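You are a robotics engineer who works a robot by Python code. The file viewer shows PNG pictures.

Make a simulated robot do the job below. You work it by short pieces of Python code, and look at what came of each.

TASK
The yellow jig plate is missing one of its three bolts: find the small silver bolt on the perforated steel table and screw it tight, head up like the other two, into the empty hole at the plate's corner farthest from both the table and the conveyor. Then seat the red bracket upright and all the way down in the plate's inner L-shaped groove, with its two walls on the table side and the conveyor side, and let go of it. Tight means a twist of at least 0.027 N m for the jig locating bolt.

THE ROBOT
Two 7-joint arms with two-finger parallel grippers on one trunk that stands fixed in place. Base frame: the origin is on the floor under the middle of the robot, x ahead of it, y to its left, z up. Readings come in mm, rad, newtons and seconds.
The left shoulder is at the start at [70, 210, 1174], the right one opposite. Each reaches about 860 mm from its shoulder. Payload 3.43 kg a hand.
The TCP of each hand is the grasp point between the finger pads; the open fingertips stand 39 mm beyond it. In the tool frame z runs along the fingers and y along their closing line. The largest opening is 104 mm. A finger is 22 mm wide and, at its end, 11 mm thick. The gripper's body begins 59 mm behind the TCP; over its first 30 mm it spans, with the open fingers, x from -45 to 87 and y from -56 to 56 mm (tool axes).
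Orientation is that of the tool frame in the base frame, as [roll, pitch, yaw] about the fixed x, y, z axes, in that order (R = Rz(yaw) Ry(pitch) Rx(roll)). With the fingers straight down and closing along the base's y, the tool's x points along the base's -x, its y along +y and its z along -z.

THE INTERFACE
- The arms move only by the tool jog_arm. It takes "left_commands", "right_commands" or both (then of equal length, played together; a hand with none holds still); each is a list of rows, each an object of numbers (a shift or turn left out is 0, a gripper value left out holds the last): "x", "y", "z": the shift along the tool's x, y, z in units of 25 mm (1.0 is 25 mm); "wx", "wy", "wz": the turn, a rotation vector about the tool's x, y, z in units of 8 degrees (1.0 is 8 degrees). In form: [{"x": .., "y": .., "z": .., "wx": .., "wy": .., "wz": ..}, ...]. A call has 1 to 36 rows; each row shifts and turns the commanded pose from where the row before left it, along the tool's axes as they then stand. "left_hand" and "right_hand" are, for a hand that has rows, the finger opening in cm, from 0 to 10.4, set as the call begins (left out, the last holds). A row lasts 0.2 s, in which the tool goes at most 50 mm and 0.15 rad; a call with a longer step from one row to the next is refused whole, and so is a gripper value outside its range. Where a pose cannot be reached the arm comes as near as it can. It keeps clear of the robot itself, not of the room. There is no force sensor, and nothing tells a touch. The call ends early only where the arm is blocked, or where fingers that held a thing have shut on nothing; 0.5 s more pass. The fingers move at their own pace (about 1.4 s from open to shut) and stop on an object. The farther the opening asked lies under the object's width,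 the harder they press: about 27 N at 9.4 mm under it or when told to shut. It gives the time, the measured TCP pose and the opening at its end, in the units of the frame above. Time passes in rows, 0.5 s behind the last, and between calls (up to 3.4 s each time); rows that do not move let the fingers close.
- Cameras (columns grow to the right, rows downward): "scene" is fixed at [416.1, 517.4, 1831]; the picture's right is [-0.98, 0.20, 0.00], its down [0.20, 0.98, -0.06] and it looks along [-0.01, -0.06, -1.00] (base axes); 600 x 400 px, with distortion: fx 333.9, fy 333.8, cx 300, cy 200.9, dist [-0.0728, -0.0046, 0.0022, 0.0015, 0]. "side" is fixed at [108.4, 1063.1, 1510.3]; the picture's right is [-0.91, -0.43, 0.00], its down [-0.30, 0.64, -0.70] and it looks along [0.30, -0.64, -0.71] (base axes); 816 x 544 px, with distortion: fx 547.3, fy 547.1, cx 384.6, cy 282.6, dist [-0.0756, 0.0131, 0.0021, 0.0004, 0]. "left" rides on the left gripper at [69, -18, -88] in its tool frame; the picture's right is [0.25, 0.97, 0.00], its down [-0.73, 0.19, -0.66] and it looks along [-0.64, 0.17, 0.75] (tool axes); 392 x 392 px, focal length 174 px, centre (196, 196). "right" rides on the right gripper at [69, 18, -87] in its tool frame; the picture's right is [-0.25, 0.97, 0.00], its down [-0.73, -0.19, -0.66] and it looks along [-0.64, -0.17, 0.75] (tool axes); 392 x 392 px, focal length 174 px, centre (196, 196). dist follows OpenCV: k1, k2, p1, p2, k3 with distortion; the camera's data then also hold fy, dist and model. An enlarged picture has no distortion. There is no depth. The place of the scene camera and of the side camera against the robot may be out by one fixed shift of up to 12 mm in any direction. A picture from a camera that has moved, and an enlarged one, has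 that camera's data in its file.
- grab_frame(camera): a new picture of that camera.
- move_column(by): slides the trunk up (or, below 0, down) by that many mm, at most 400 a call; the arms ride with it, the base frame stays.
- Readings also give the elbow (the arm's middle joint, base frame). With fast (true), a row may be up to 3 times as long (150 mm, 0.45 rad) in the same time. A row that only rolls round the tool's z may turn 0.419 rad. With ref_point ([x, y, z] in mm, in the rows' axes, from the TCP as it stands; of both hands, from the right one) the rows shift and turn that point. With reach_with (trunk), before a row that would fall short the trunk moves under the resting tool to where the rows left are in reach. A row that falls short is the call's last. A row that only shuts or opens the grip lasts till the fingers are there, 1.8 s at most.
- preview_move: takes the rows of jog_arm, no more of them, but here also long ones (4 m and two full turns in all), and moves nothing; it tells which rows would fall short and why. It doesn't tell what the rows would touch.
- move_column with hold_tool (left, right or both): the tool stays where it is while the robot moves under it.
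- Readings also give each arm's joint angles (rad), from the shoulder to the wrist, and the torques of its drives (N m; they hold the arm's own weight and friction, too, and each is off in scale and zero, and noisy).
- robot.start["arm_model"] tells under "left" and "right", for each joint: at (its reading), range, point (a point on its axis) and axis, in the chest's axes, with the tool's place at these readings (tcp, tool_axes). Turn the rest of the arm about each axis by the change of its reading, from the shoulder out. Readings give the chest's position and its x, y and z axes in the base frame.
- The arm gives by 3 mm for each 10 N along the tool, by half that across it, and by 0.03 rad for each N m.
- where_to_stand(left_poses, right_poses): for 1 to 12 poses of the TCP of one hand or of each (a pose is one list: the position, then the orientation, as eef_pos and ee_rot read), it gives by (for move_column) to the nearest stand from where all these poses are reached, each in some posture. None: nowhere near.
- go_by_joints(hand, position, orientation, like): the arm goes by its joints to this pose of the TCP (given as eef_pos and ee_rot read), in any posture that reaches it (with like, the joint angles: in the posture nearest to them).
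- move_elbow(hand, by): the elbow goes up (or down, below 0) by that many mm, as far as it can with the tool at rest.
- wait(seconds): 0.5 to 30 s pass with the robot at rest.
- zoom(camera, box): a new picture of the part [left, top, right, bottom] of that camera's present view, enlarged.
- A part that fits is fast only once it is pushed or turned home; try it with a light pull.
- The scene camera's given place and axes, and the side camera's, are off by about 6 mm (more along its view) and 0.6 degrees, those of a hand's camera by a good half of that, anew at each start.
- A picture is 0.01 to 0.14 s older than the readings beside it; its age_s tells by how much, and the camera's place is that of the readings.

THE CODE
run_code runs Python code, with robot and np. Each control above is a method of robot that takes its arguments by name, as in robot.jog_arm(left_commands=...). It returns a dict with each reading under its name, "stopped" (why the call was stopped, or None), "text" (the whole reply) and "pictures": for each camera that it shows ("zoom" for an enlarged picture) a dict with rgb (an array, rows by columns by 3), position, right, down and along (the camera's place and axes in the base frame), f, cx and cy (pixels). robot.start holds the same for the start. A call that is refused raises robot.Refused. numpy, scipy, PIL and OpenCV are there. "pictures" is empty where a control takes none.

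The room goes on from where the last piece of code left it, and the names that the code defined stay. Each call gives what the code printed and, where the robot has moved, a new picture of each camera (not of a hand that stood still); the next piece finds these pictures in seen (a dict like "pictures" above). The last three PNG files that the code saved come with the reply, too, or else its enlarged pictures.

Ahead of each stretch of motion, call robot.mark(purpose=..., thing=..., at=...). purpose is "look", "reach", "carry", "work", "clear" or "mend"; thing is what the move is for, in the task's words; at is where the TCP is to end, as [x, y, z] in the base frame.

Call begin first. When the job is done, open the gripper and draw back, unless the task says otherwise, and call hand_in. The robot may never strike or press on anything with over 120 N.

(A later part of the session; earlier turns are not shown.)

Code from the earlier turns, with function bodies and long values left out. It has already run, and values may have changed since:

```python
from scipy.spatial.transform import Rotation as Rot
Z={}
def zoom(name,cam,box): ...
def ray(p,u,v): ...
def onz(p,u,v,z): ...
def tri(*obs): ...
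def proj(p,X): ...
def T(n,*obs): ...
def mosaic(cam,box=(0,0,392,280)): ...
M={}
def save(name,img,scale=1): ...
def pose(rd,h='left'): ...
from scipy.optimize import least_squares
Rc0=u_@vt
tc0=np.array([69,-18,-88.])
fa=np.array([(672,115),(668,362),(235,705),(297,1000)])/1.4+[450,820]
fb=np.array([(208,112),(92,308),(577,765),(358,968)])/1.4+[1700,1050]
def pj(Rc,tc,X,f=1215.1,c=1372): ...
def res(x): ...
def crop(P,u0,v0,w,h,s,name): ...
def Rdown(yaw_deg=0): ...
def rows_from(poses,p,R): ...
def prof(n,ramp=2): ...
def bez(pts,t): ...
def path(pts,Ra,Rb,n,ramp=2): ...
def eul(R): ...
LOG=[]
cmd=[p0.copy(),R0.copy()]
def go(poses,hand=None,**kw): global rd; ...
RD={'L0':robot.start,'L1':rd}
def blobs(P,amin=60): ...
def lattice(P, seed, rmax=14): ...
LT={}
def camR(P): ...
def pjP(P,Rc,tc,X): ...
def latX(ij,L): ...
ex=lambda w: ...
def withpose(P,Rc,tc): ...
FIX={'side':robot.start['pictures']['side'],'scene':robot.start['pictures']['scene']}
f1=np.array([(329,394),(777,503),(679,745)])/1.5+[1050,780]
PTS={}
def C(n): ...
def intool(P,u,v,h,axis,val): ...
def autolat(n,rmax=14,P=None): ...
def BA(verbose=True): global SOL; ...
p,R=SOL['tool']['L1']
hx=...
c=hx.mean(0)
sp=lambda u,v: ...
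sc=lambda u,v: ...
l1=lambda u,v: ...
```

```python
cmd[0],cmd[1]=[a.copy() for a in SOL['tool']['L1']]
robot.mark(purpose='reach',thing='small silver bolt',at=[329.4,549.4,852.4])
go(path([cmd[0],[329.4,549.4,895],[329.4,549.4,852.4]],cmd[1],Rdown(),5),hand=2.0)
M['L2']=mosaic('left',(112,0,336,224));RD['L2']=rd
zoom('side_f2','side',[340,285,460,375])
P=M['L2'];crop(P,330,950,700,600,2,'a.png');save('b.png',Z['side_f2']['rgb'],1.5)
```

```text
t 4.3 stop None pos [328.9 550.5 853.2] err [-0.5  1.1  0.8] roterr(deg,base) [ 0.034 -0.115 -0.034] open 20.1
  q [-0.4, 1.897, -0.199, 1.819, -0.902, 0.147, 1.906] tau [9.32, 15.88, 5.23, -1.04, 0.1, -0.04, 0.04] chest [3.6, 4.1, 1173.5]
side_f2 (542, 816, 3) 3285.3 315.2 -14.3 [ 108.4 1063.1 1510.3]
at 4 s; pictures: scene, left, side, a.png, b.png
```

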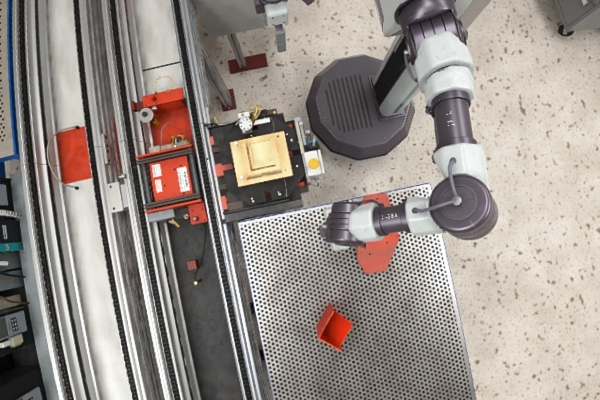

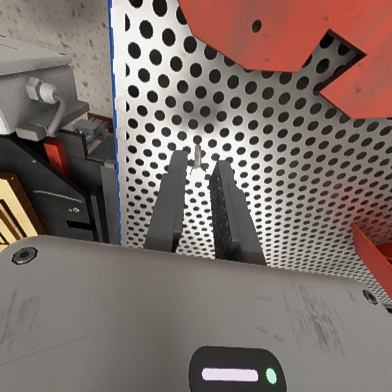

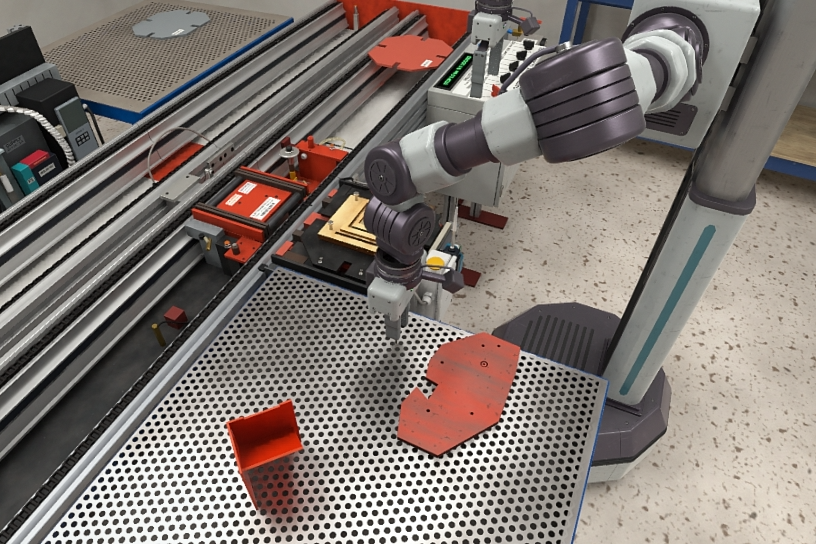

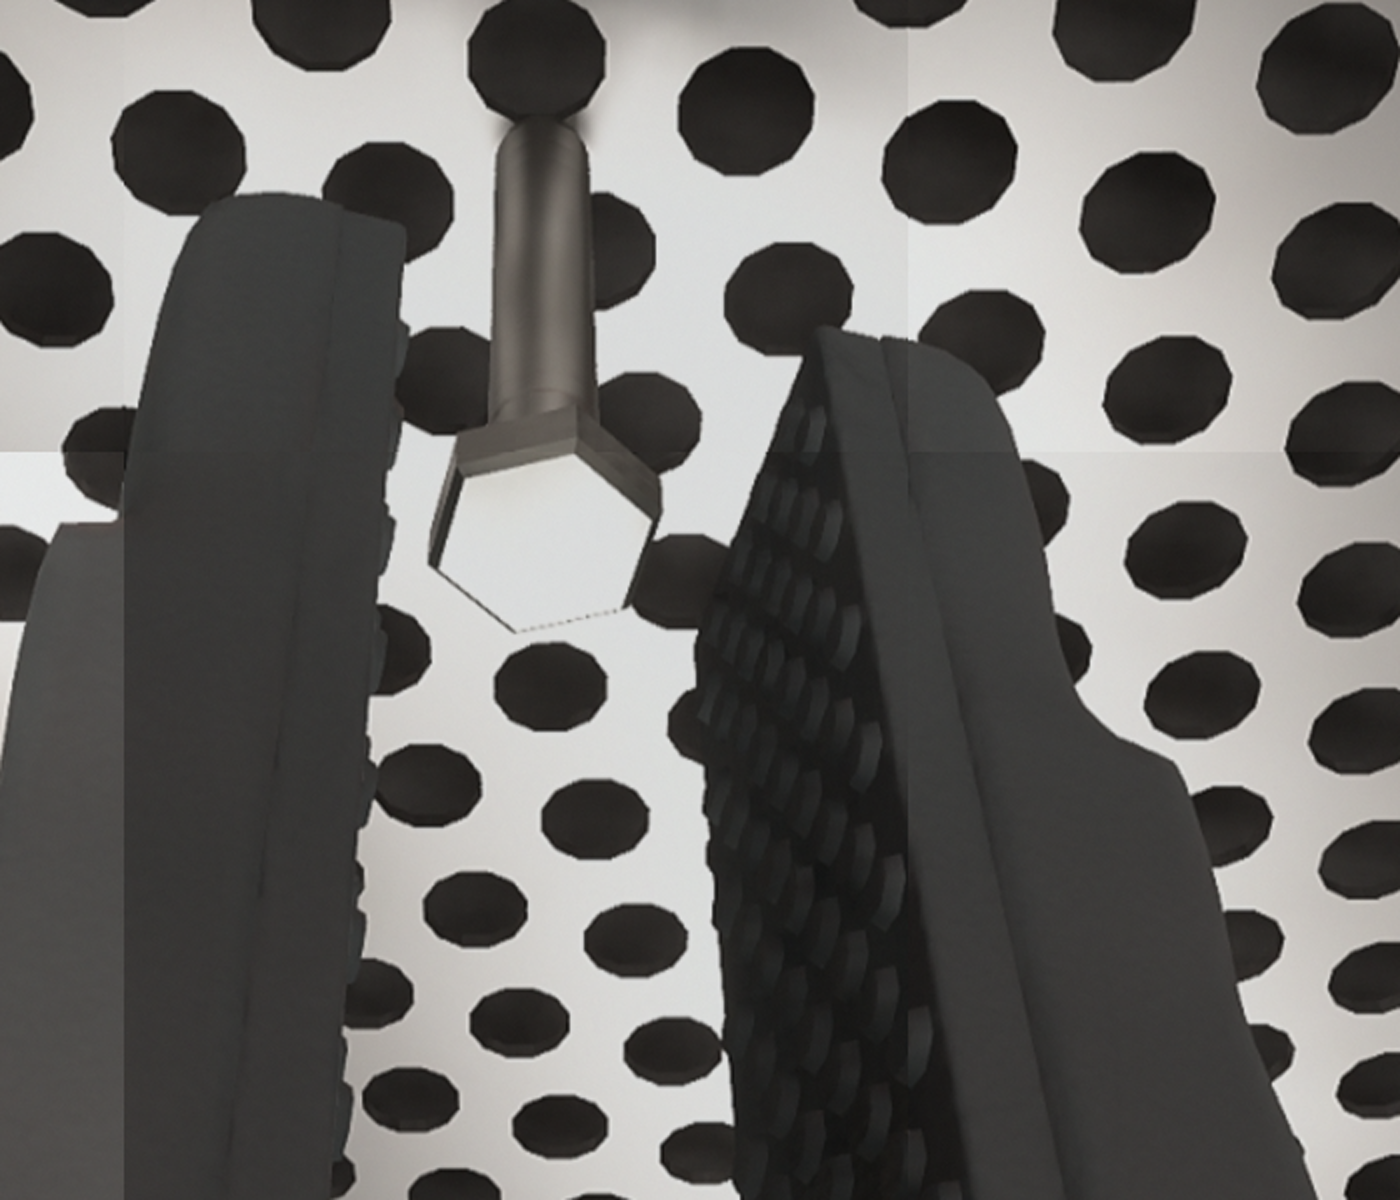

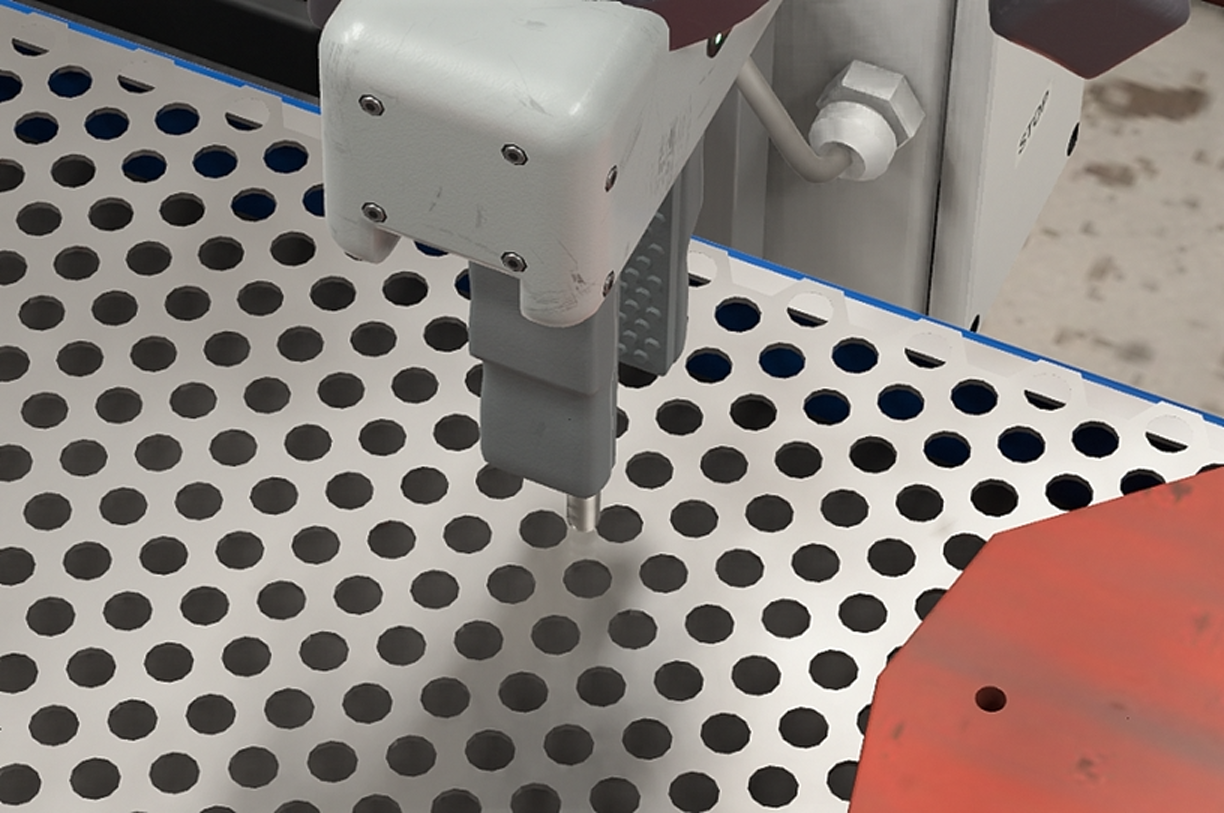

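```python
def nominal(n):
    p,R=pose(RD[n]);return withpose(M[n],R@SOL['Rc'],p+R@SOL['tc'])
autolat('L2',P=nominal('L2'))
hv=np.array([(465,476),(577,452),(652,520),(626,608),(516,632),(440,567)])/2+[330,950]
hx=np.array([onz(nominal('L2'),u,v,839.3) for u,v in hv]);PTS['bolt'].append(('L2',*proj(nominal('L2'),hx.mean(0))))
BA()
p,R=SOL['tool']['L2'];print(p,np.degrees(Rot.from_matrix(R@Rdown().T).as_rotvec()),R.T@(SOL['X']['bolt']-p))
for u,v in[(406,226),(819,325)]: print(intool(C('L2'),330+u/2,950+v/2,'L2',0,10.5))
hx=np.array([onz(C('L2'),u,v,SOL['X']['bolt'][2]) for u,v in hv])
c=hx.mean(0);print(c,[ (round(np.degrees(np.arctan2(*(h-c)[1::-1])),1),round(np.linalg.norm(h-c),1)) for h in hx])
```

```text
L2 phase 0.027001114509577703 -0.07148285615607332
140 141
lat [323.22  547.546 794.684   0.     13.822  11.97 ] he [ 0.322 -0.205  0.049] [-1.644 -1.464 -0.504] fg [-30.361  10.516  52.812  38.676  25.105]
fix [  0.004  -0.004   0.001  -2.646  -0.201  -5.583  -0.008   0.001   0.
   4.289   0.464 -11.895]
latL1 0.12 
latL0 0.07 
latside_bolt 0.21 
latside_br 0.09 
latside_f1 0.08 
latside_t2 0.15 
latside_t3 0.09 
latscene_bolt 0.04 
latscene_br 0.07 
latL2 0.09 
f-1 1.03 
f1 0.48 
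f30 0.92 
sf0 0.38 
sf1 0.27 
pri 0.57 
fix 0.5 
rd 0.89 [ 1.   0.6 -0.4  0.4 -0.7  0.9 -1.2  0.7 -0.6 -1.1  0.9 -2.1 -0.5 -0.3
  0.8  0.7 -0.2  1.2]
p_bolt 0.59 [329.333 549.581 838.88 ]
p_pc1 0.67 [412.01  369.411 799.251]
p_pc2 0.35 [412.184 227.26  799.417]
p_pc3 0.39 [583.672 369.34  799.393]
p_hole 0.03 [433.488 239.524 799.451]
p_sh 0.12 [430.607 348.199 799.305]
p_pc4 0.12 [583.762 226.946 799.504]
p_g_out 0.12 [536.133 331.499 805.315]
p_g_in 0.09 [529.43  326.038 805.713]
p_gB_in 0.26 [458.855 326.044 805.678]
p_gB_out 0.28 [459.017 331.485 805.301]
p_gA_out 0.13 [536.214 242.272 805.342]
p_gA_in 0.24 [529.905 245.447 805.541]
p_r1 0.16 [443.441 343.967 805.481]
p_r2 0.17 [546.617 343.928 805.422]
p_r3 0.19 [522.074 312.453 805.383]
p_b1 0.66 [565.809 346.296 817.899]
p_b2 0.06 [563.639 239.977 818.876]
[329.137 550.43  853.632] [-0.013 -0.136  0.033] [-0.16  -0.846 14.752]
[ 10.5   -10.929  23.946]
[10.5   10.99  23.882]
[329.408 549.613 838.88 ] [(np.float64(-120.3), np.float64(5.7)), (np.float64(179.3), np.float64(5.7)), (np.float64(119.9), np.float64(5.5)), (np.float64(61.0), np.float64(5.8)), (np.float64(-0.8), np.float64(5.8)), (np.float64(-60.6), np.float64(5.6))]
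at 4 s; pictures: none, as the robot has not moved
```

```python
go([(cmd[0],cmd[1])],hand=0)
M['L3']=mosaic('left',(168,112,224,224));crop(M['L3'],0,150,392,450,2.5,'a.png')
for yaw in(0,10,20,30,40):
    ps=path([cmd[0],cmd[0]+[0,0,110],[433.5,239.5,950],[433.5,239.5,867]],cmd[1],Rdown(yaw),14,3)
    print(yaw,robot.preview_move(left_commands=rows_from(ps,*cmd))['text'])
```

```text
t 5.1 stop None pos [328.6 551.  852.5] err [-0.8  1.6  0.1] roterr(deg,base) [-0.091  0.    -0.034] open 12.3
  q [-0.403, 1.895, -0.195, 1.817, -0.902, 0.148, 1.904] tau [9.8, 16.82, 5.61, -0.99, 0.11, 0.1, 0.05] chest [3.5, 4.1, 1173.5]
0 every row is in reach
10 left hand would fall short: row 12, 13 (row 12: joint 1, 7 at its end (1 is at the shoulder); short by 6.0 mm and 0.0 rad; another posture of the arm reaches the last pose; with reach_with the robot looks for a place from which the rows are in reach)
20 left hand would fall short: row 10, 11, 12, 13 (row 10: joint 7 at its end (1 is at the shoulder); short by 6.0 mm and 0.0 rad; another posture of the arm reaches the last pose; with reach_with the robot looks for a place from which the rows are in reach)
30 left hand would fall short: row 9, 10, 11, 12, 13 (row 9: joint 7 at its end (1 is at the shoulder); short by 5.0 mm and 0.0 rad; another posture of the arm reaches the last pose; with reach_with the robot looks for a place from which the rows are in reach)
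40 left hand would fall short: row 9, 10, 11, 12, 13 (row 9: joint 7 at its end (1 is at the shoulder); short by 29.0 mm and 0.052 rad; another posture of the arm reaches the last pose; with reach_with the robot looks for a place from which the rows are in reach)
at 5 s; pictures: scene, left, side, a.png
```

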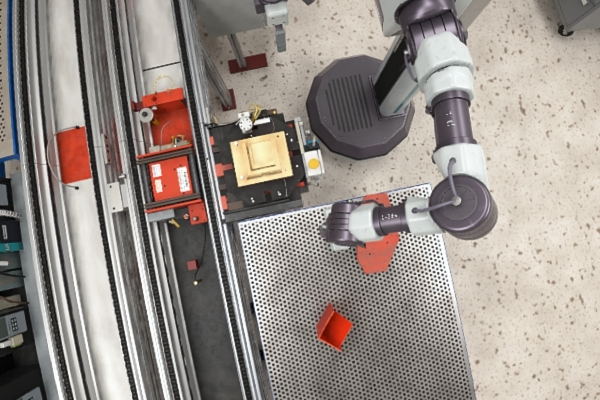

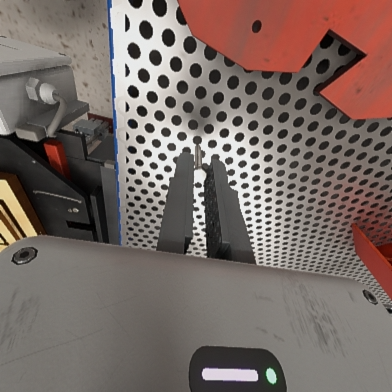

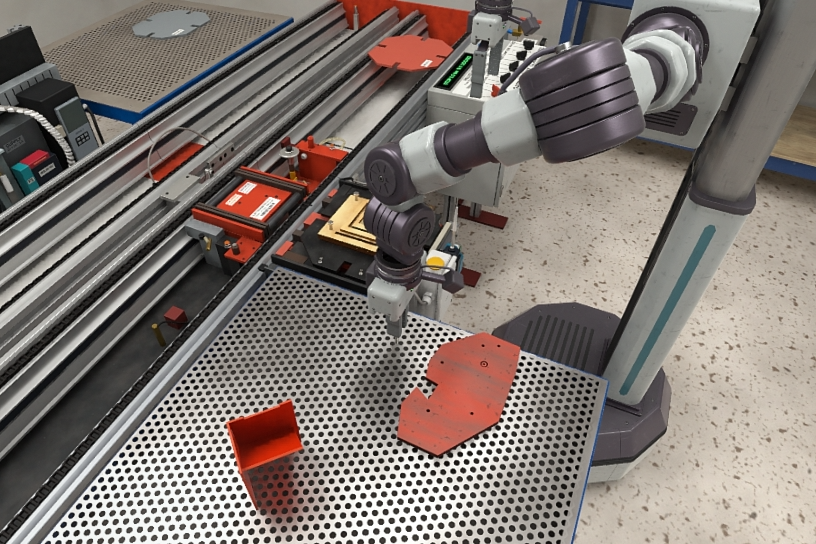

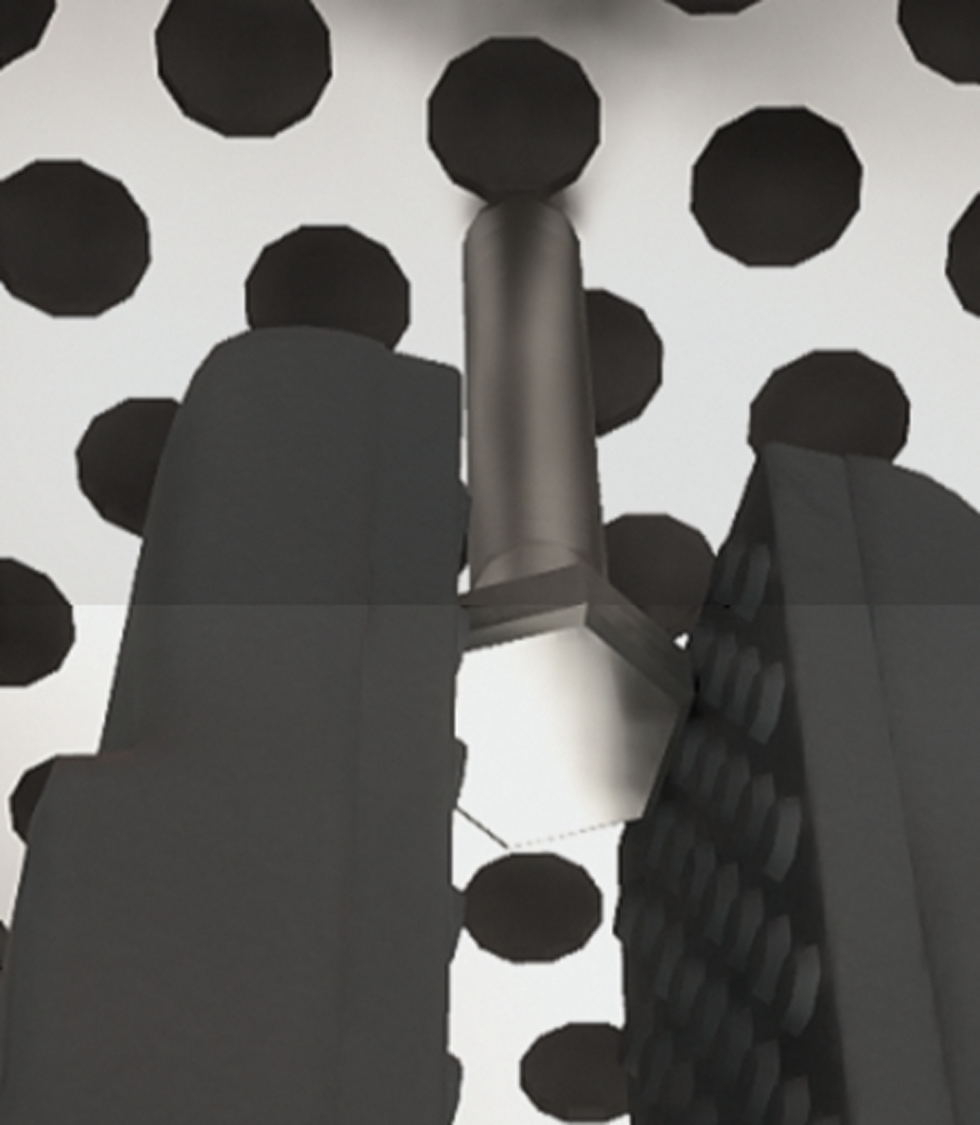

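```python
robot.mark(purpose='carry',thing='small silver bolt to the empty hole',at=[433.5,239.5,856])
go(path([cmd[0],cmd[0]+[0,0,110],[433.5,239.5,950],[433.5,239.5,868]],cmd[1],Rdown(-10),16,4))
M['L4']=mosaic('left');RD['L4']=rd
save('a.png',M['L4']['rgb'],0.5)
zoom('side_f4','side',[350,170,480,260]);save('b.png',Z['side_f4']['rgb'],1.5)
zoom('r_4','right',[320,55,385,120]);save('c.png',Z['r_4']['rgb'],2)
```

```text
t 8.8 stop None pos [431.5 239.1 872. ] err [-2.  -0.4  4. ] roterr(deg,base) [ 0.116 -0.195 -0.29 ] open 10.7
  q [-1.103, 2.532, 0.695, 2.117, -0.88, 0.037, 2.747] tau [17.57, 3.38, 5.61, -0.4, 0.27, -0.04, 0.06] chest [5.2, 0.8, 1173.4]
side_f4 (542, 816, 3) 3265.6 225.3 676.7 [ 108.4 1063.1 1510.3]
r_4 (392, 392, 3) 1046.8 -747.8 850.3 [ 307.8   33.3 1124.8]
at 9 s; pictures: scene, left, side, a.png, b.png, c.png
```

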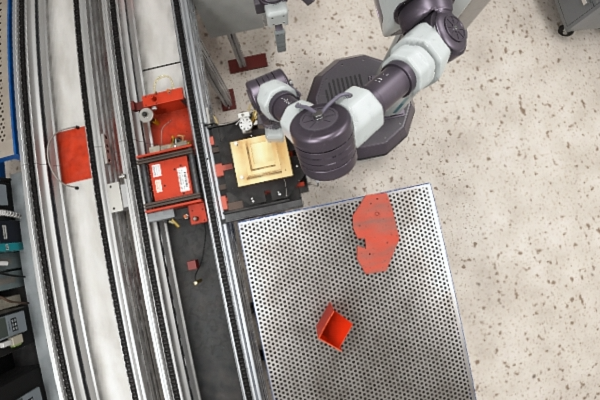

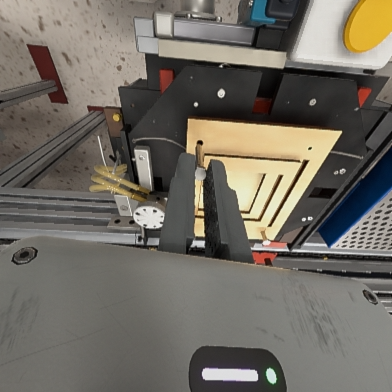

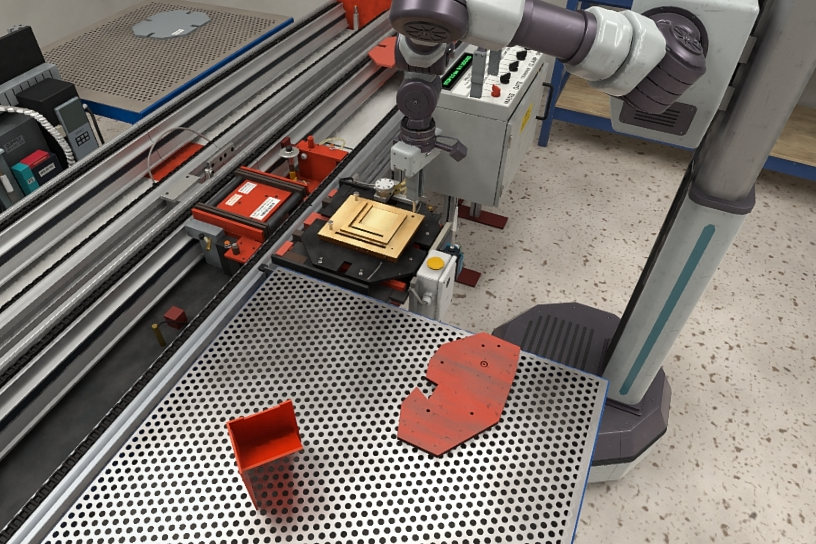

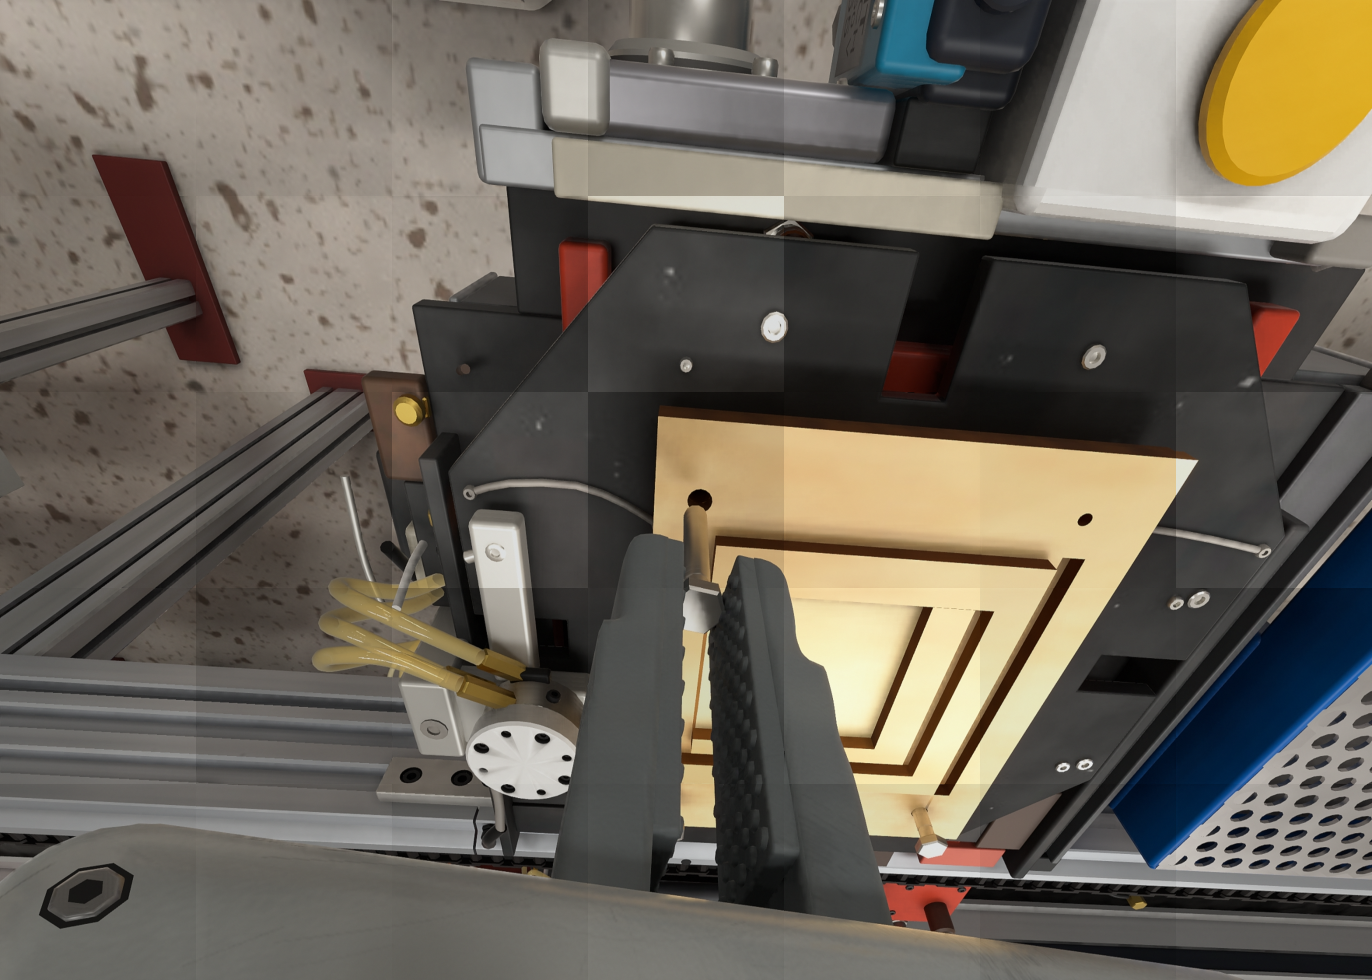

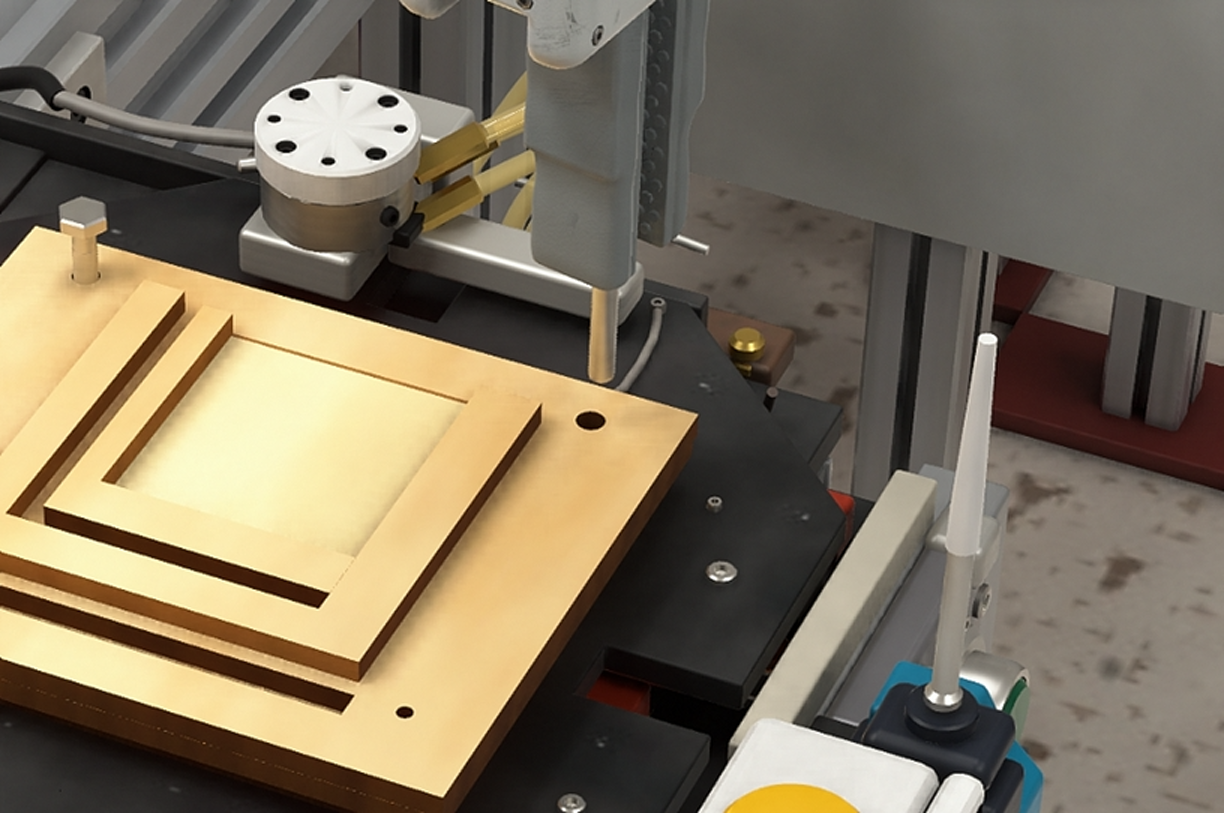

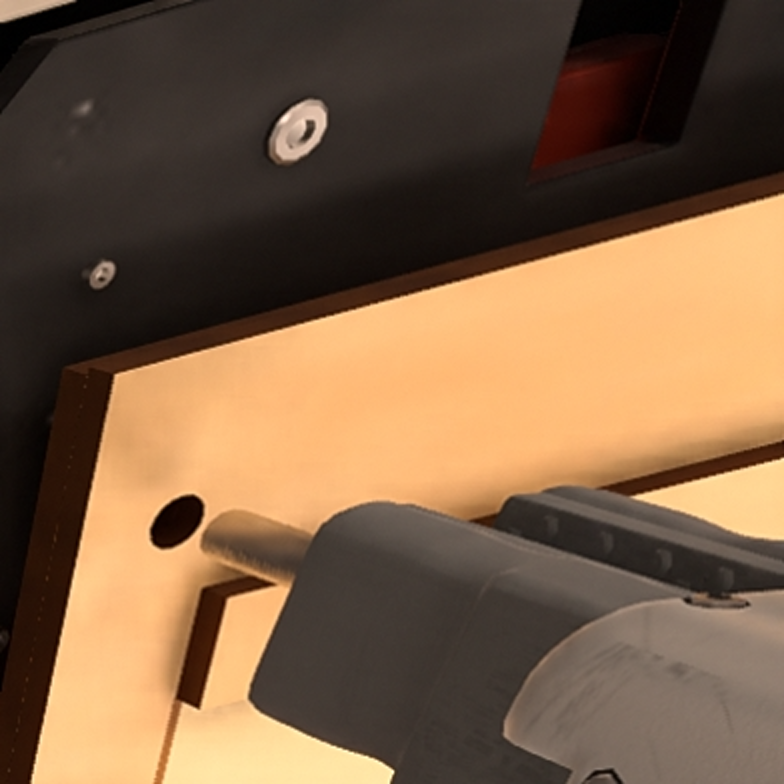

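```python
print(rd['text']);print(M['L4']['position'],nominal('L4')['position'], pose(rd)[0]+pose(rd)[1]@tc0)
crop(M['L4'],1290,790,250,500,3,'a.png');crop(M['L4'],1700,850,750,900,1.6,'b.png');crop(Z['side_f4'],350,180,130,120,8,'c.png')
```

```text
time: 8.8
left_eef_pos: [431.5, 239.1, 872.0]
left_ee_rot: [3.139, 0.003, 2.962]
left_opening: 10.7
left_joint angles: [-1.103, 2.532, 0.695, 2.117, -0.88, 0.037, 2.747]
left_joint torques: [17.57, 3.38, 5.61, -0.4, 0.27, -0.04, 0.06]
left_elbow: [349.7, 397.6, 1288.6]
right_eef_pos: [377.4, 14.9, 1038.9]
right_ee_rot: [-3.14, -0.002, -3.141]
right_opening: 104.1
right_joint angles: [2.29, 0.072, -1.902, 2.07, -0.979, 0.499, -2.683]
right_joint torques: [13.88, 2.92, 3.75, -2.76, -0.08, -0.17, -0.01]
right_elbow: [345.5, -203.3, 1399.7]
left joints allow a turn about the tool's z of: [5.585, -0.175]
trunk travel left (down, up): [-669.0, 271.0]
chest position: [5.2, 0.8, 1173.4]
chest axes: [[1.0, 0.0, -0.0038], [0.0, 1.0, -0.0011], [0.0038, 0.0011, 1.0]]
[361.  233.2 958.7] [361.449 231.802 960.251] [360.094 233.538 959.746]
at 9 s; pictures: a.png, b.png, c.png
```

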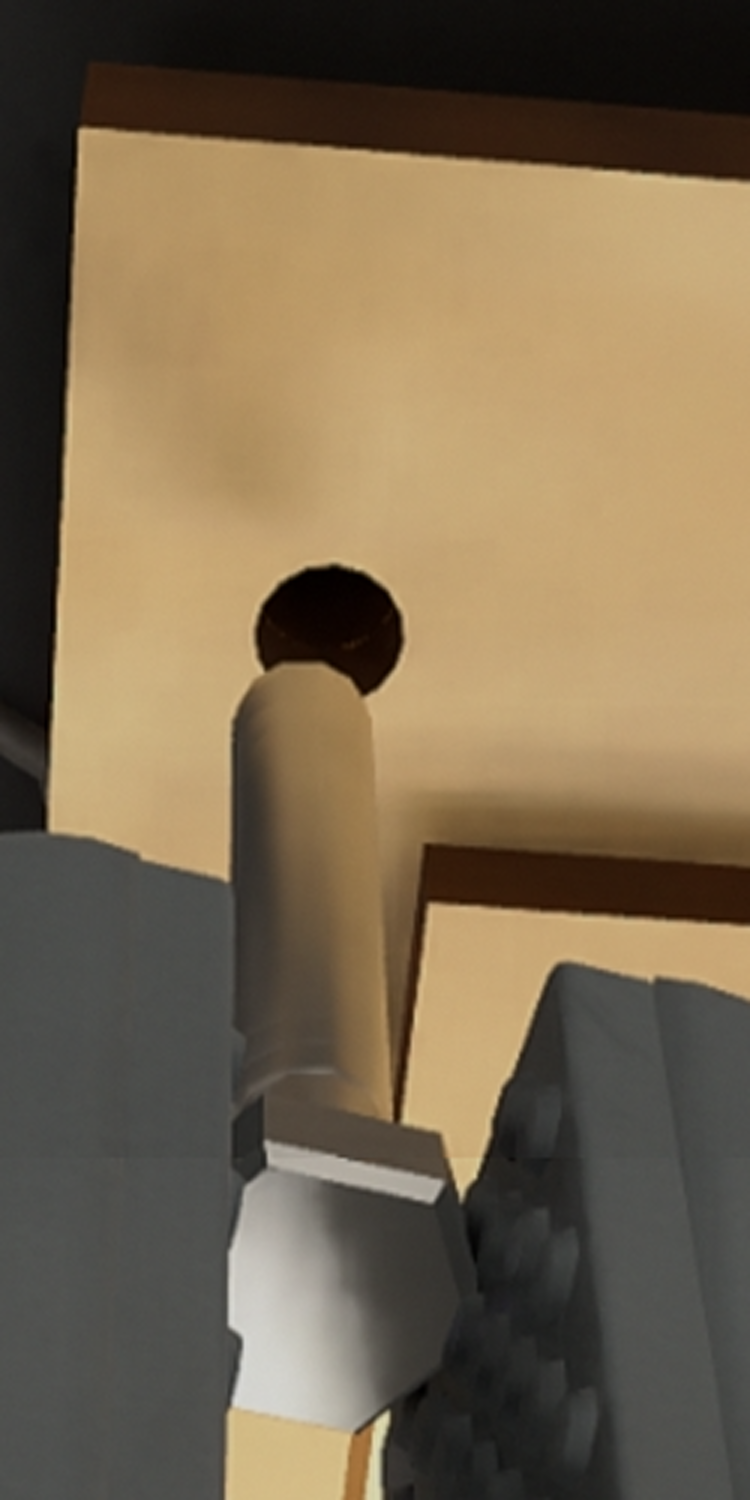

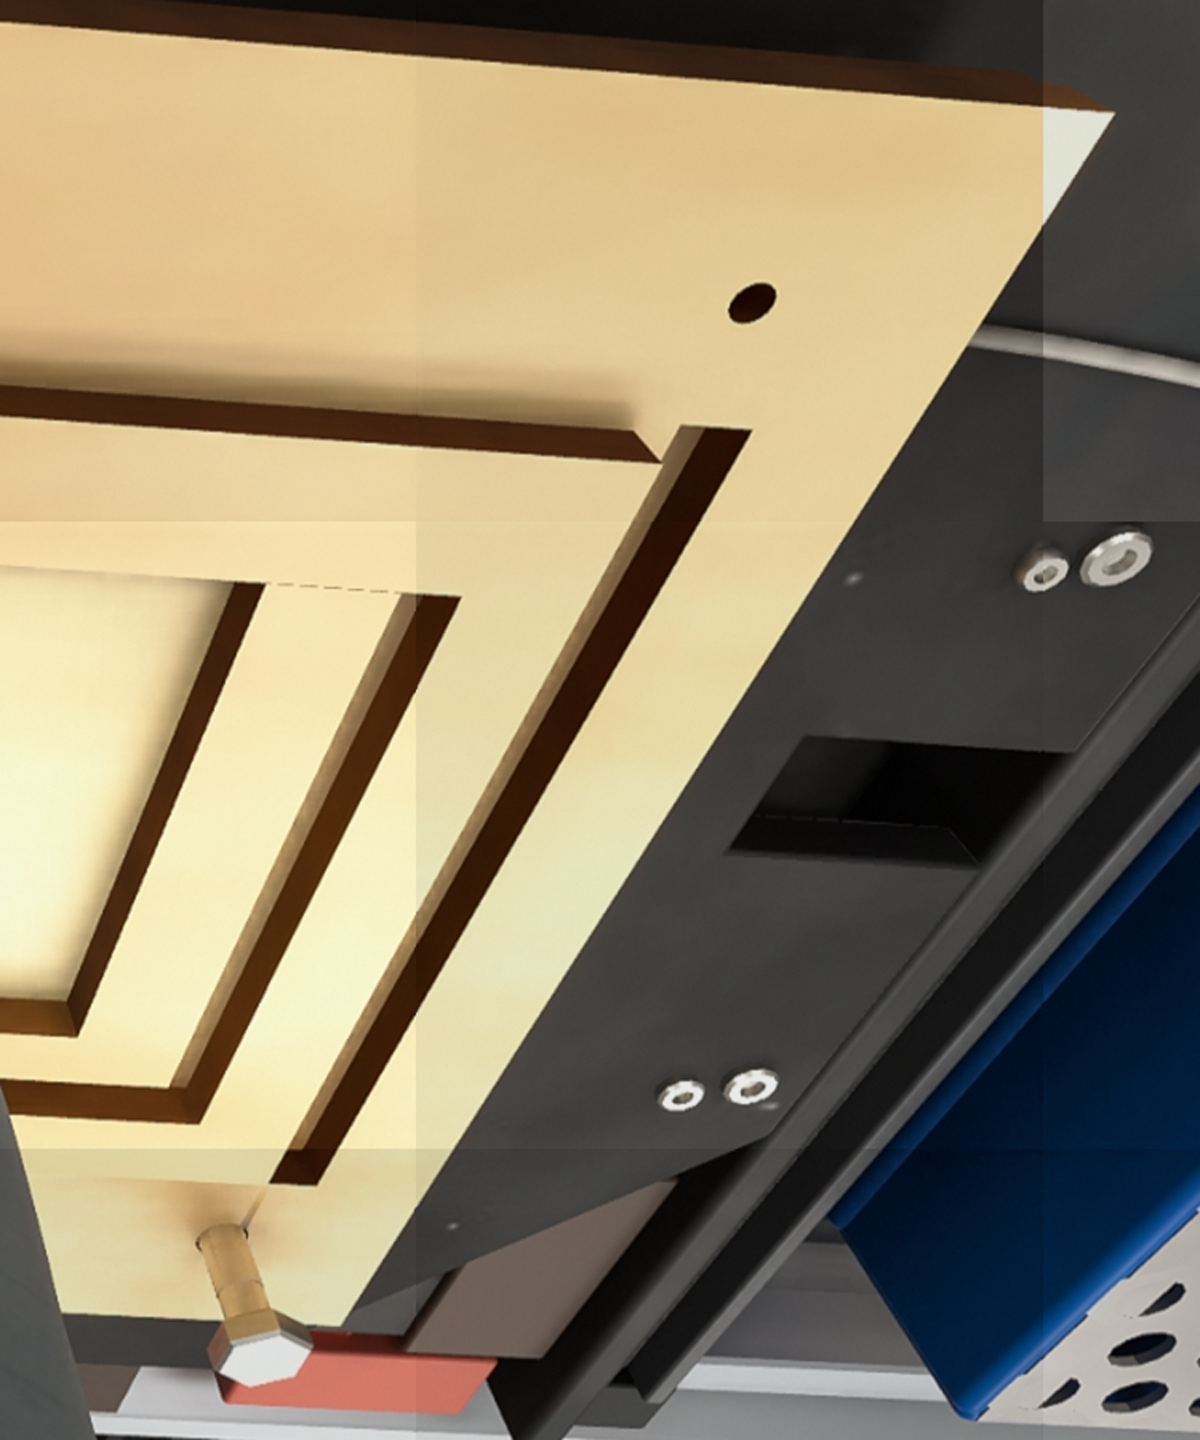

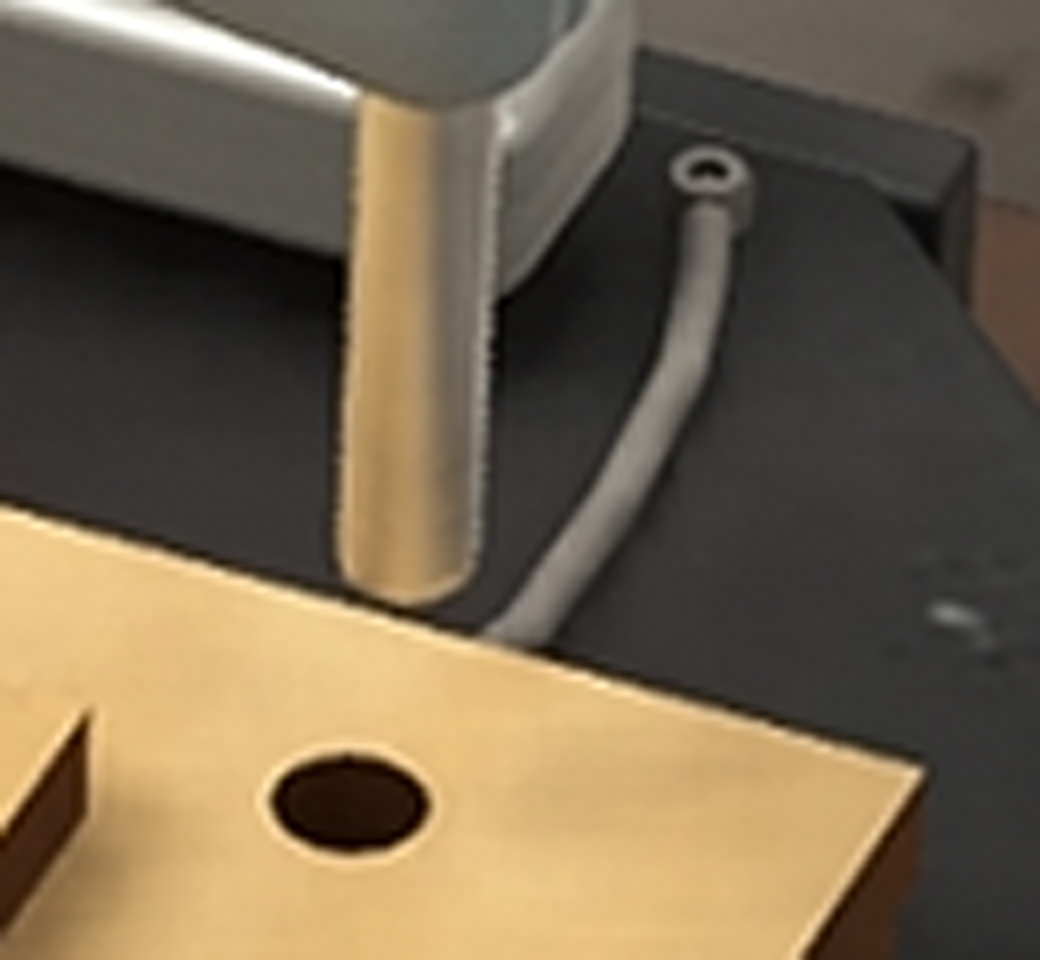

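```python
a4=lambda u,v:('L4',1290+u/3,790+v/3);b4=lambda u,v:('L4',1700+u/1.6,850+v/1.6);s4=lambda u,v:('side_f4',350+u/8,180+v/8)
PTS['hole']+=[a4(329.5,634),s4(351,804)];PTS['pc2']+=[a4(79,127),s4(925,768)]
PTS['pc1']+=[b4(1115,113)];PTS['sh']+=[b4(752,303)];PTS['r1']+=[b4(661,463)];PTS['gB_out']+=[b4(462,597)];PTS['g_out']+=[b4(198,1125)];PTS['g_in']+=[b4(168,1088)];PTS['r3']+=[b4(77,1037)];PTS['pc3']+=[b4(340,1326)]
PTS['r4']=[a4(428,903),s4(92,708),sc(883,163)]
BA()
p,R=SOL['tool']['L4'];print(p,np.degrees(Rot.from_matrix(R@Rdown().T).as_rotvec()))
def cylfit(obs,x0,r=None):
    # silhouette points -> axis: point at z=z0, tilt
    def f(x):
        a=np.array([x[2],x[3],1.]);a/=np.linalg.norm(a);c=np.array([x[0],x[1],x0[2]]);out=[]
        for P,u,v in obs:
            o,d=ray(P,u,v);n=np.cross(a,d);out.append(abs((c-o)@n)/np.linalg.norm(n)-x[4])
        return out
    s=least_squares(f,[x0[0],x0[1],0,0,3.2]);return s.x,s.fun
cc=lambda t:(C(t[0]),t[1],t[2])
obs=[cc(a4(232,730)),cc(a4(231,870)),cc(a4(371,725)),cc(a4(380,900)),cc(a4(392,1110)),cc(s4(358,100)),cc(s4(337,550)),cc(s4(502,150)),cc(s4(481,545))]
print(cylfit(obs,[431,238.5,813]))
print('hole r',np.linalg.norm(onz(*cc(a4(255,634)),799.5)-onz(*cc(a4(404,634)),799.5))/2)
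hv=np.array([intool(*cc(a4(u,v)),'L4',2,14.0) for u,v in[(267,1166),(436,1204),(357,1432)]]);print(hv,(hv[0]+hv[2])/2,np.linalg.norm(hv[0]-hv[2])/2)
X,e=tri(cc(a4(302,722)),cc(s4(409,562)));print(X,e,R.T@(X-p))
print(intool(*cc(a4(558,962)),'L4',0,10.5))
```

```text
lat [323.247 547.536 795.074   0.001  13.799  11.95 ] he [ 0.339 -0.197 -0.008] [-1.773 -1.485 -0.317] fg [-30.249  10.502  52.748  38.664  25.103]
fix [  0.004  -0.004   0.002  -2.577  -1.197  -6.397  -0.008   0.001   0.001
   4.105   0.433 -13.28 ]
latL1 0.12 
latL0 0.07 
latside_bolt 0.21 
latside_br 0.09 
latside_f1 0.08 
latside_t2 0.15 
latside_t3 0.09 
latscene_bolt 0.04 
latscene_br 0.07 
latL2 0.1 
f-1 1.09 
f1 0.48 
f30 0.97 
sf0 0.4 
sf1 0.41 
pri 0.57 
fix 0.54 
rd 0.95 [ 1.3  0.5 -0.6  0.7 -0.3  0.8 -1.   0.6 -0.8 -0.9  0.9 -1.4 -0.3 -0.3
  0.5  0.8 -0.2  2.2 -1.2  0.6  1.4 -0.5 -0.5 -1.6]
p_bolt 0.58 [329.35  549.572 839.195]
p_pc1 0.66 [411.943 369.9   799.893]
p_pc2 0.46 [412.109 227.803 799.777]
p_pc3 0.37 [583.43  369.763 799.765]
p_hole 0.25 [433.417 240.298 799.971]
p_sh 0.21 [430.45  348.765 799.943]
p_pc4 0.12 [583.528 227.68  799.931]
p_g_out 0.18 [535.901 332.07  805.829]
p_g_in 0.26 [529.487 326.335 805.942]
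p_gB_in 0.25 [458.779 326.518 806.097]
p_gB_out 0.32 [458.767 332.196 806.003]
p_gA_out 0.13 [536.055 242.947 805.756]
p_gA_in 0.24 [529.755 246.112 805.954]
p_r1 0.16 [443.488 344.26  805.741]
p_r2 0.17 [546.379 344.423 805.835]
p_r3 0.18 [521.789 313.106 805.912]
p_b1 0.65 [565.536 346.8   818.29 ]
p_b2 0.06 [563.433 240.673 819.266]
p_r4 0.09 [443.535 245.797 805.78 ]
[431.329 238.939 871.454] [  0.027  -0.144 -10.168]
(array([432.008, 238.819,  -0.007,   0.001,   3.021]), array([-0.022, -0.052, -0.032, -0.039, -0.002,  0.04 ,  0.03 ,  0.046,
        0.03 ]))
hole r 3.4353688244731093
[[ 5.02  -3.054 14.   ]
 [ 5.024  2.713 14.   ]
 [-4.593  2.713 14.   ]] [ 0.214 -0.17  14.   ] 5.605049443868951
[431.92  238.824 812.407] [0.06208480835893893, 0.062084808358840574] [-0.456 -0.05  59.048]
[10.5    5.673 21.894]
at 9 s; pictures: none, as the robot has not moved
```

```python
AM=robot.start['arm_model']['left'];RNG=np.array(AM['range'])
def fk(q,cp=None,ca=None):
    cp=np.array(rd['chest position']) if cp is None else cp;ca=np.array(rd['chest axes']).T if ca is None else ca
    Rr=np.eye(3);t=np.zeros(3);pts=[];axs=[]
    for i in range(7):
        a=np.array(AM['axis'][i]);a=a/np.linalg.norm(a);c=np.array(AM['point'][i])
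        pts.append(cp+ca@(Rr@c+t));axs.append(ca@Rr@a)
        E=ex(a*(q[i]-AM['at'][i]));t=Rr@(c-E@c)+t;Rr=Rr@E
    p=cp+ca@(Rr@np.array(AM['tcp'])+t);R=ca@Rr@np.array(AM['tool_axes']).T
    J=np.array([np.r_[np.cross(a,p-c),a] for a,c in zip(axs,pts)]).T
    return p,R,np.array(pts),J
def ik(p,R,q0,ez,dz=0):
    cp=np.array(rd['chest position'])+[0,0,dz]
    def f(q):
        a,b,pts,J=fk(q,cp);return np.r_[a-p,200*Rot.from_matrix(b@R.T).as_rotvec(),pts[3][2]-ez]
    s=least_squares(f,q0);return s.x,np.abs(s.fun).max()
q=np.array(rd['left_joint angles'])
for c_,R_,r_ in LOG: print(c_,r_['left_eef_pos'],fk(r_['left_joint angles'],np.array(r_['chest position']),np.array(r_['chest axes']).T)[0])
print(RNG.T)
for z in(871,835):
  for dz in(0,-60,-120):
    for ez in(1320,1290,1260,1230,1200):
        print(z,dz,ez,*ik(np.array([433,240,z]),Rdown(-10),q,ez+z-871,dz))
ps=path([cmd[0],cmd[0]+[1.5,1.5,-40]],cmd[1],cmd[1],8)
ps+=[(ps[-1][0],Rdown(-10-20*k)) for k in range(1,16)]
print(robot.preview_move(left_commands=rows_from(ps,*cmd))['text'])
```

```text
[326. 550. 920.] [325.8, 548.7, 920.3] [322.709 548.733 921.038]
[329.4 549.4 852.4] [328.9, 550.5, 853.2] [327.205 550.578 855.446]
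[329.4 549.4 852.4] [328.6, 551.0, 852.5] [327.709 550.276 855.006]
[433.5 239.5 868. ] [431.5, 239.1, 872.0] [430.046 236.962 873.027]
[[-1.152 -0.401 -2.566  0.035 -1.466 -2.007 -3.002]
 [ 2.967  2.566  2.566  2.513  1.466  2.007  3.002]]
871 0 1320 [-1.012  2.649  0.474  2.105 -0.657  0.075  2.763] 1.1084466677857563e-11
871 0 1290 [-1.099  2.536  0.673  2.097 -0.86   0.053  2.73 ] 9.322320693172514e-12
871 0 1260 [-1.2    2.454  0.864  2.089 -1.031  0.029  2.704] 3.310884785878823e-13
871 0 1230 [-1.314  2.395  1.058  2.08  -1.186  0.004  2.682] 1.1368683772161603e-13
871 0 1200 [-1.439  2.356  1.256  2.07  -1.331 -0.024  2.664] 9.766462348563786e-13
871 -60 1320 [-0.805  2.709  0.381  2.153 -0.582  0.217  2.798] 1.1368683772161603e-13
871 -60 1290 [-0.885  2.579  0.584  2.147 -0.807  0.2    2.769] 1.1937117960769683e-12
871 -60 1260 [-0.978  2.486  0.773  2.14  -0.99   0.181  2.746] 6.821210263296962e-13
871 -60 1230 [-1.086  2.417  0.962  2.133 -1.152  0.161  2.728] 2.8421709430404007e-13
871 -60 1200 [-1.205  2.369  1.155  2.125 -1.303  0.139  2.713] 1.1389014375922386e-13
871 -120 1320 [-0.594  2.844  0.212  2.165 -0.393  0.388  2.827] 1.1368683772161603e-13
871 -120 1290 [-0.664  2.663  0.456  2.159 -0.694  0.371  2.788] 2.8421709430404007e-13
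871 -120 1260 [-0.751  2.547  0.655  2.152 -0.908  0.353  2.762] 2.2737367544323206e-13
871 -120 1230 [-0.852  2.462  0.846  2.145 -1.089  0.333  2.742] 1.7053025658242404e-13
871 -120 1200 [-0.967  2.401  1.04   2.137 -1.252  0.312  2.726] 1.7053025658242404e-13
835 0 1320 [-1.133  2.63   0.517  2.059 -0.678  0.004  2.734] 1.0516032489249483e-12
835 0 1290 [-1.225  2.521  0.719  2.049 -0.875 -0.022  2.695] 2.2737367544323206e-13
835 0 1260 [-1.331  2.444  0.916  2.039 -1.043 -0.051  2.663] 5.516403756496941e-12
835 0 1230 [-1.45   2.389  1.116  2.029 -1.196 -0.082  2.637] 2.8421709430404007e-13
835 0 1200 [-1.579  2.356  1.321  2.017 -1.34  -0.115  2.615] 6.745893229514718e-13
835 -60 1320 [-0.93   2.668  0.441  2.129 -0.635  0.129  2.779] 1.7053025658242404e-13
835 -60 1290 [-1.014  2.55   0.64   2.122 -0.844  0.109  2.748] 2.2737367544323206e-13
835 -60 1260 [-1.112  2.464  0.829  2.114 -1.019  0.087  2.724] 2.2737367544323206e-13
835 -60 1230 [-1.223  2.402  1.02   2.106 -1.175  0.064  2.705] 1.1368683772161603e-13
835 -60 1200 [-1.346  2.359  1.216  2.097 -1.322  0.04   2.688] 2.9999816341961364e-13
835 -120 1320 [-0.721  2.749  0.328  2.162 -0.528  0.282  2.809] 2.2737367544323206e-13
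835 -120 1290 [-0.797  2.606  0.54   2.156 -0.772  0.265  2.778] 2.2737367544323206e-13
835 -120 1260 [-0.888  2.505  0.73   2.15  -0.964  0.247  2.756] 1.7053025658242404e-13
835 -120 1230 [-0.993  2.432  0.919  2.143 -1.131  0.228  2.738] 1.2833977324381368e-13
835 -120 1200 [-1.111  2.379  1.112  2.135 -1.285  0.207  2.723] 2.8421709430404007e-13
left hand would fall short: row 6, 7, 8, 9, 10, 11, 12, 13, 14, 15, 16, 17, 18, 19, 20, 21, 22, 23 (row 6: joint 1, 2 at its end (1 is at the shoulder); short by 6.0 mm and 0.0 rad; another posture of the arm reaches the last pose; with reach_with the robot looks for a place from which the rows are in reach)
at 9 s; pictures: scene, side
```

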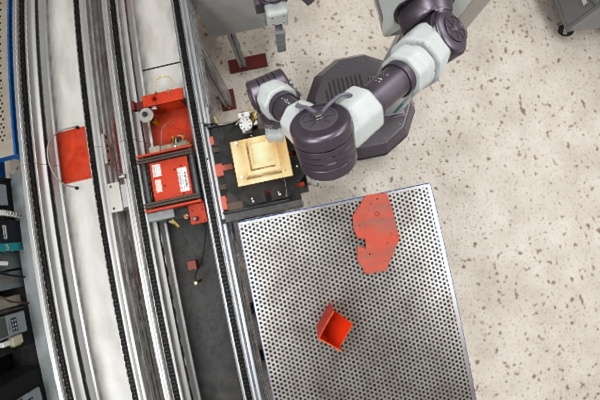

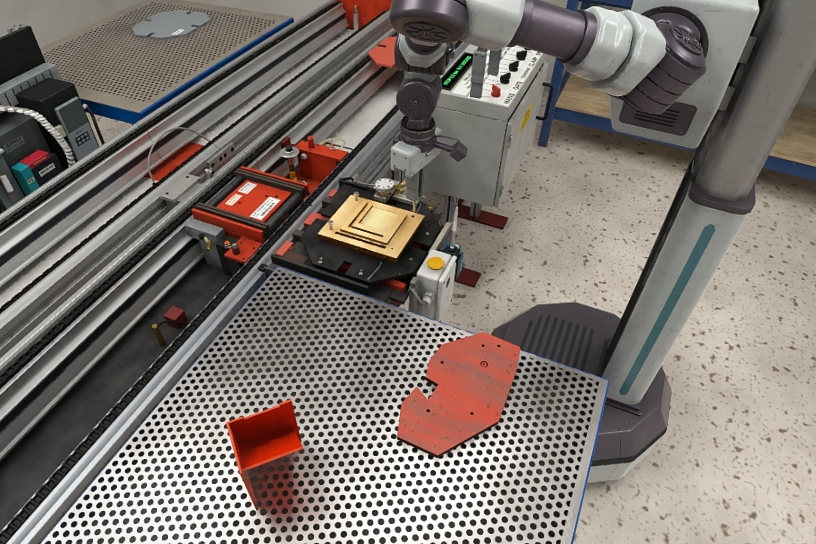

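```python
save('a.png',Z['side_br']['rgb'][20:520,200:600],3);save('b.png',Z['scene_br']['rgb'][50:335,185:405],5)
save('c.png',np.hstack([M['L0']['rgb'][1000:1660,2200:2744],M['L1']['rgb'][1300:1960,2200:2744]]),1.7)
```

```text
at 9 s; pictures: a.png, b.png, c.png
```

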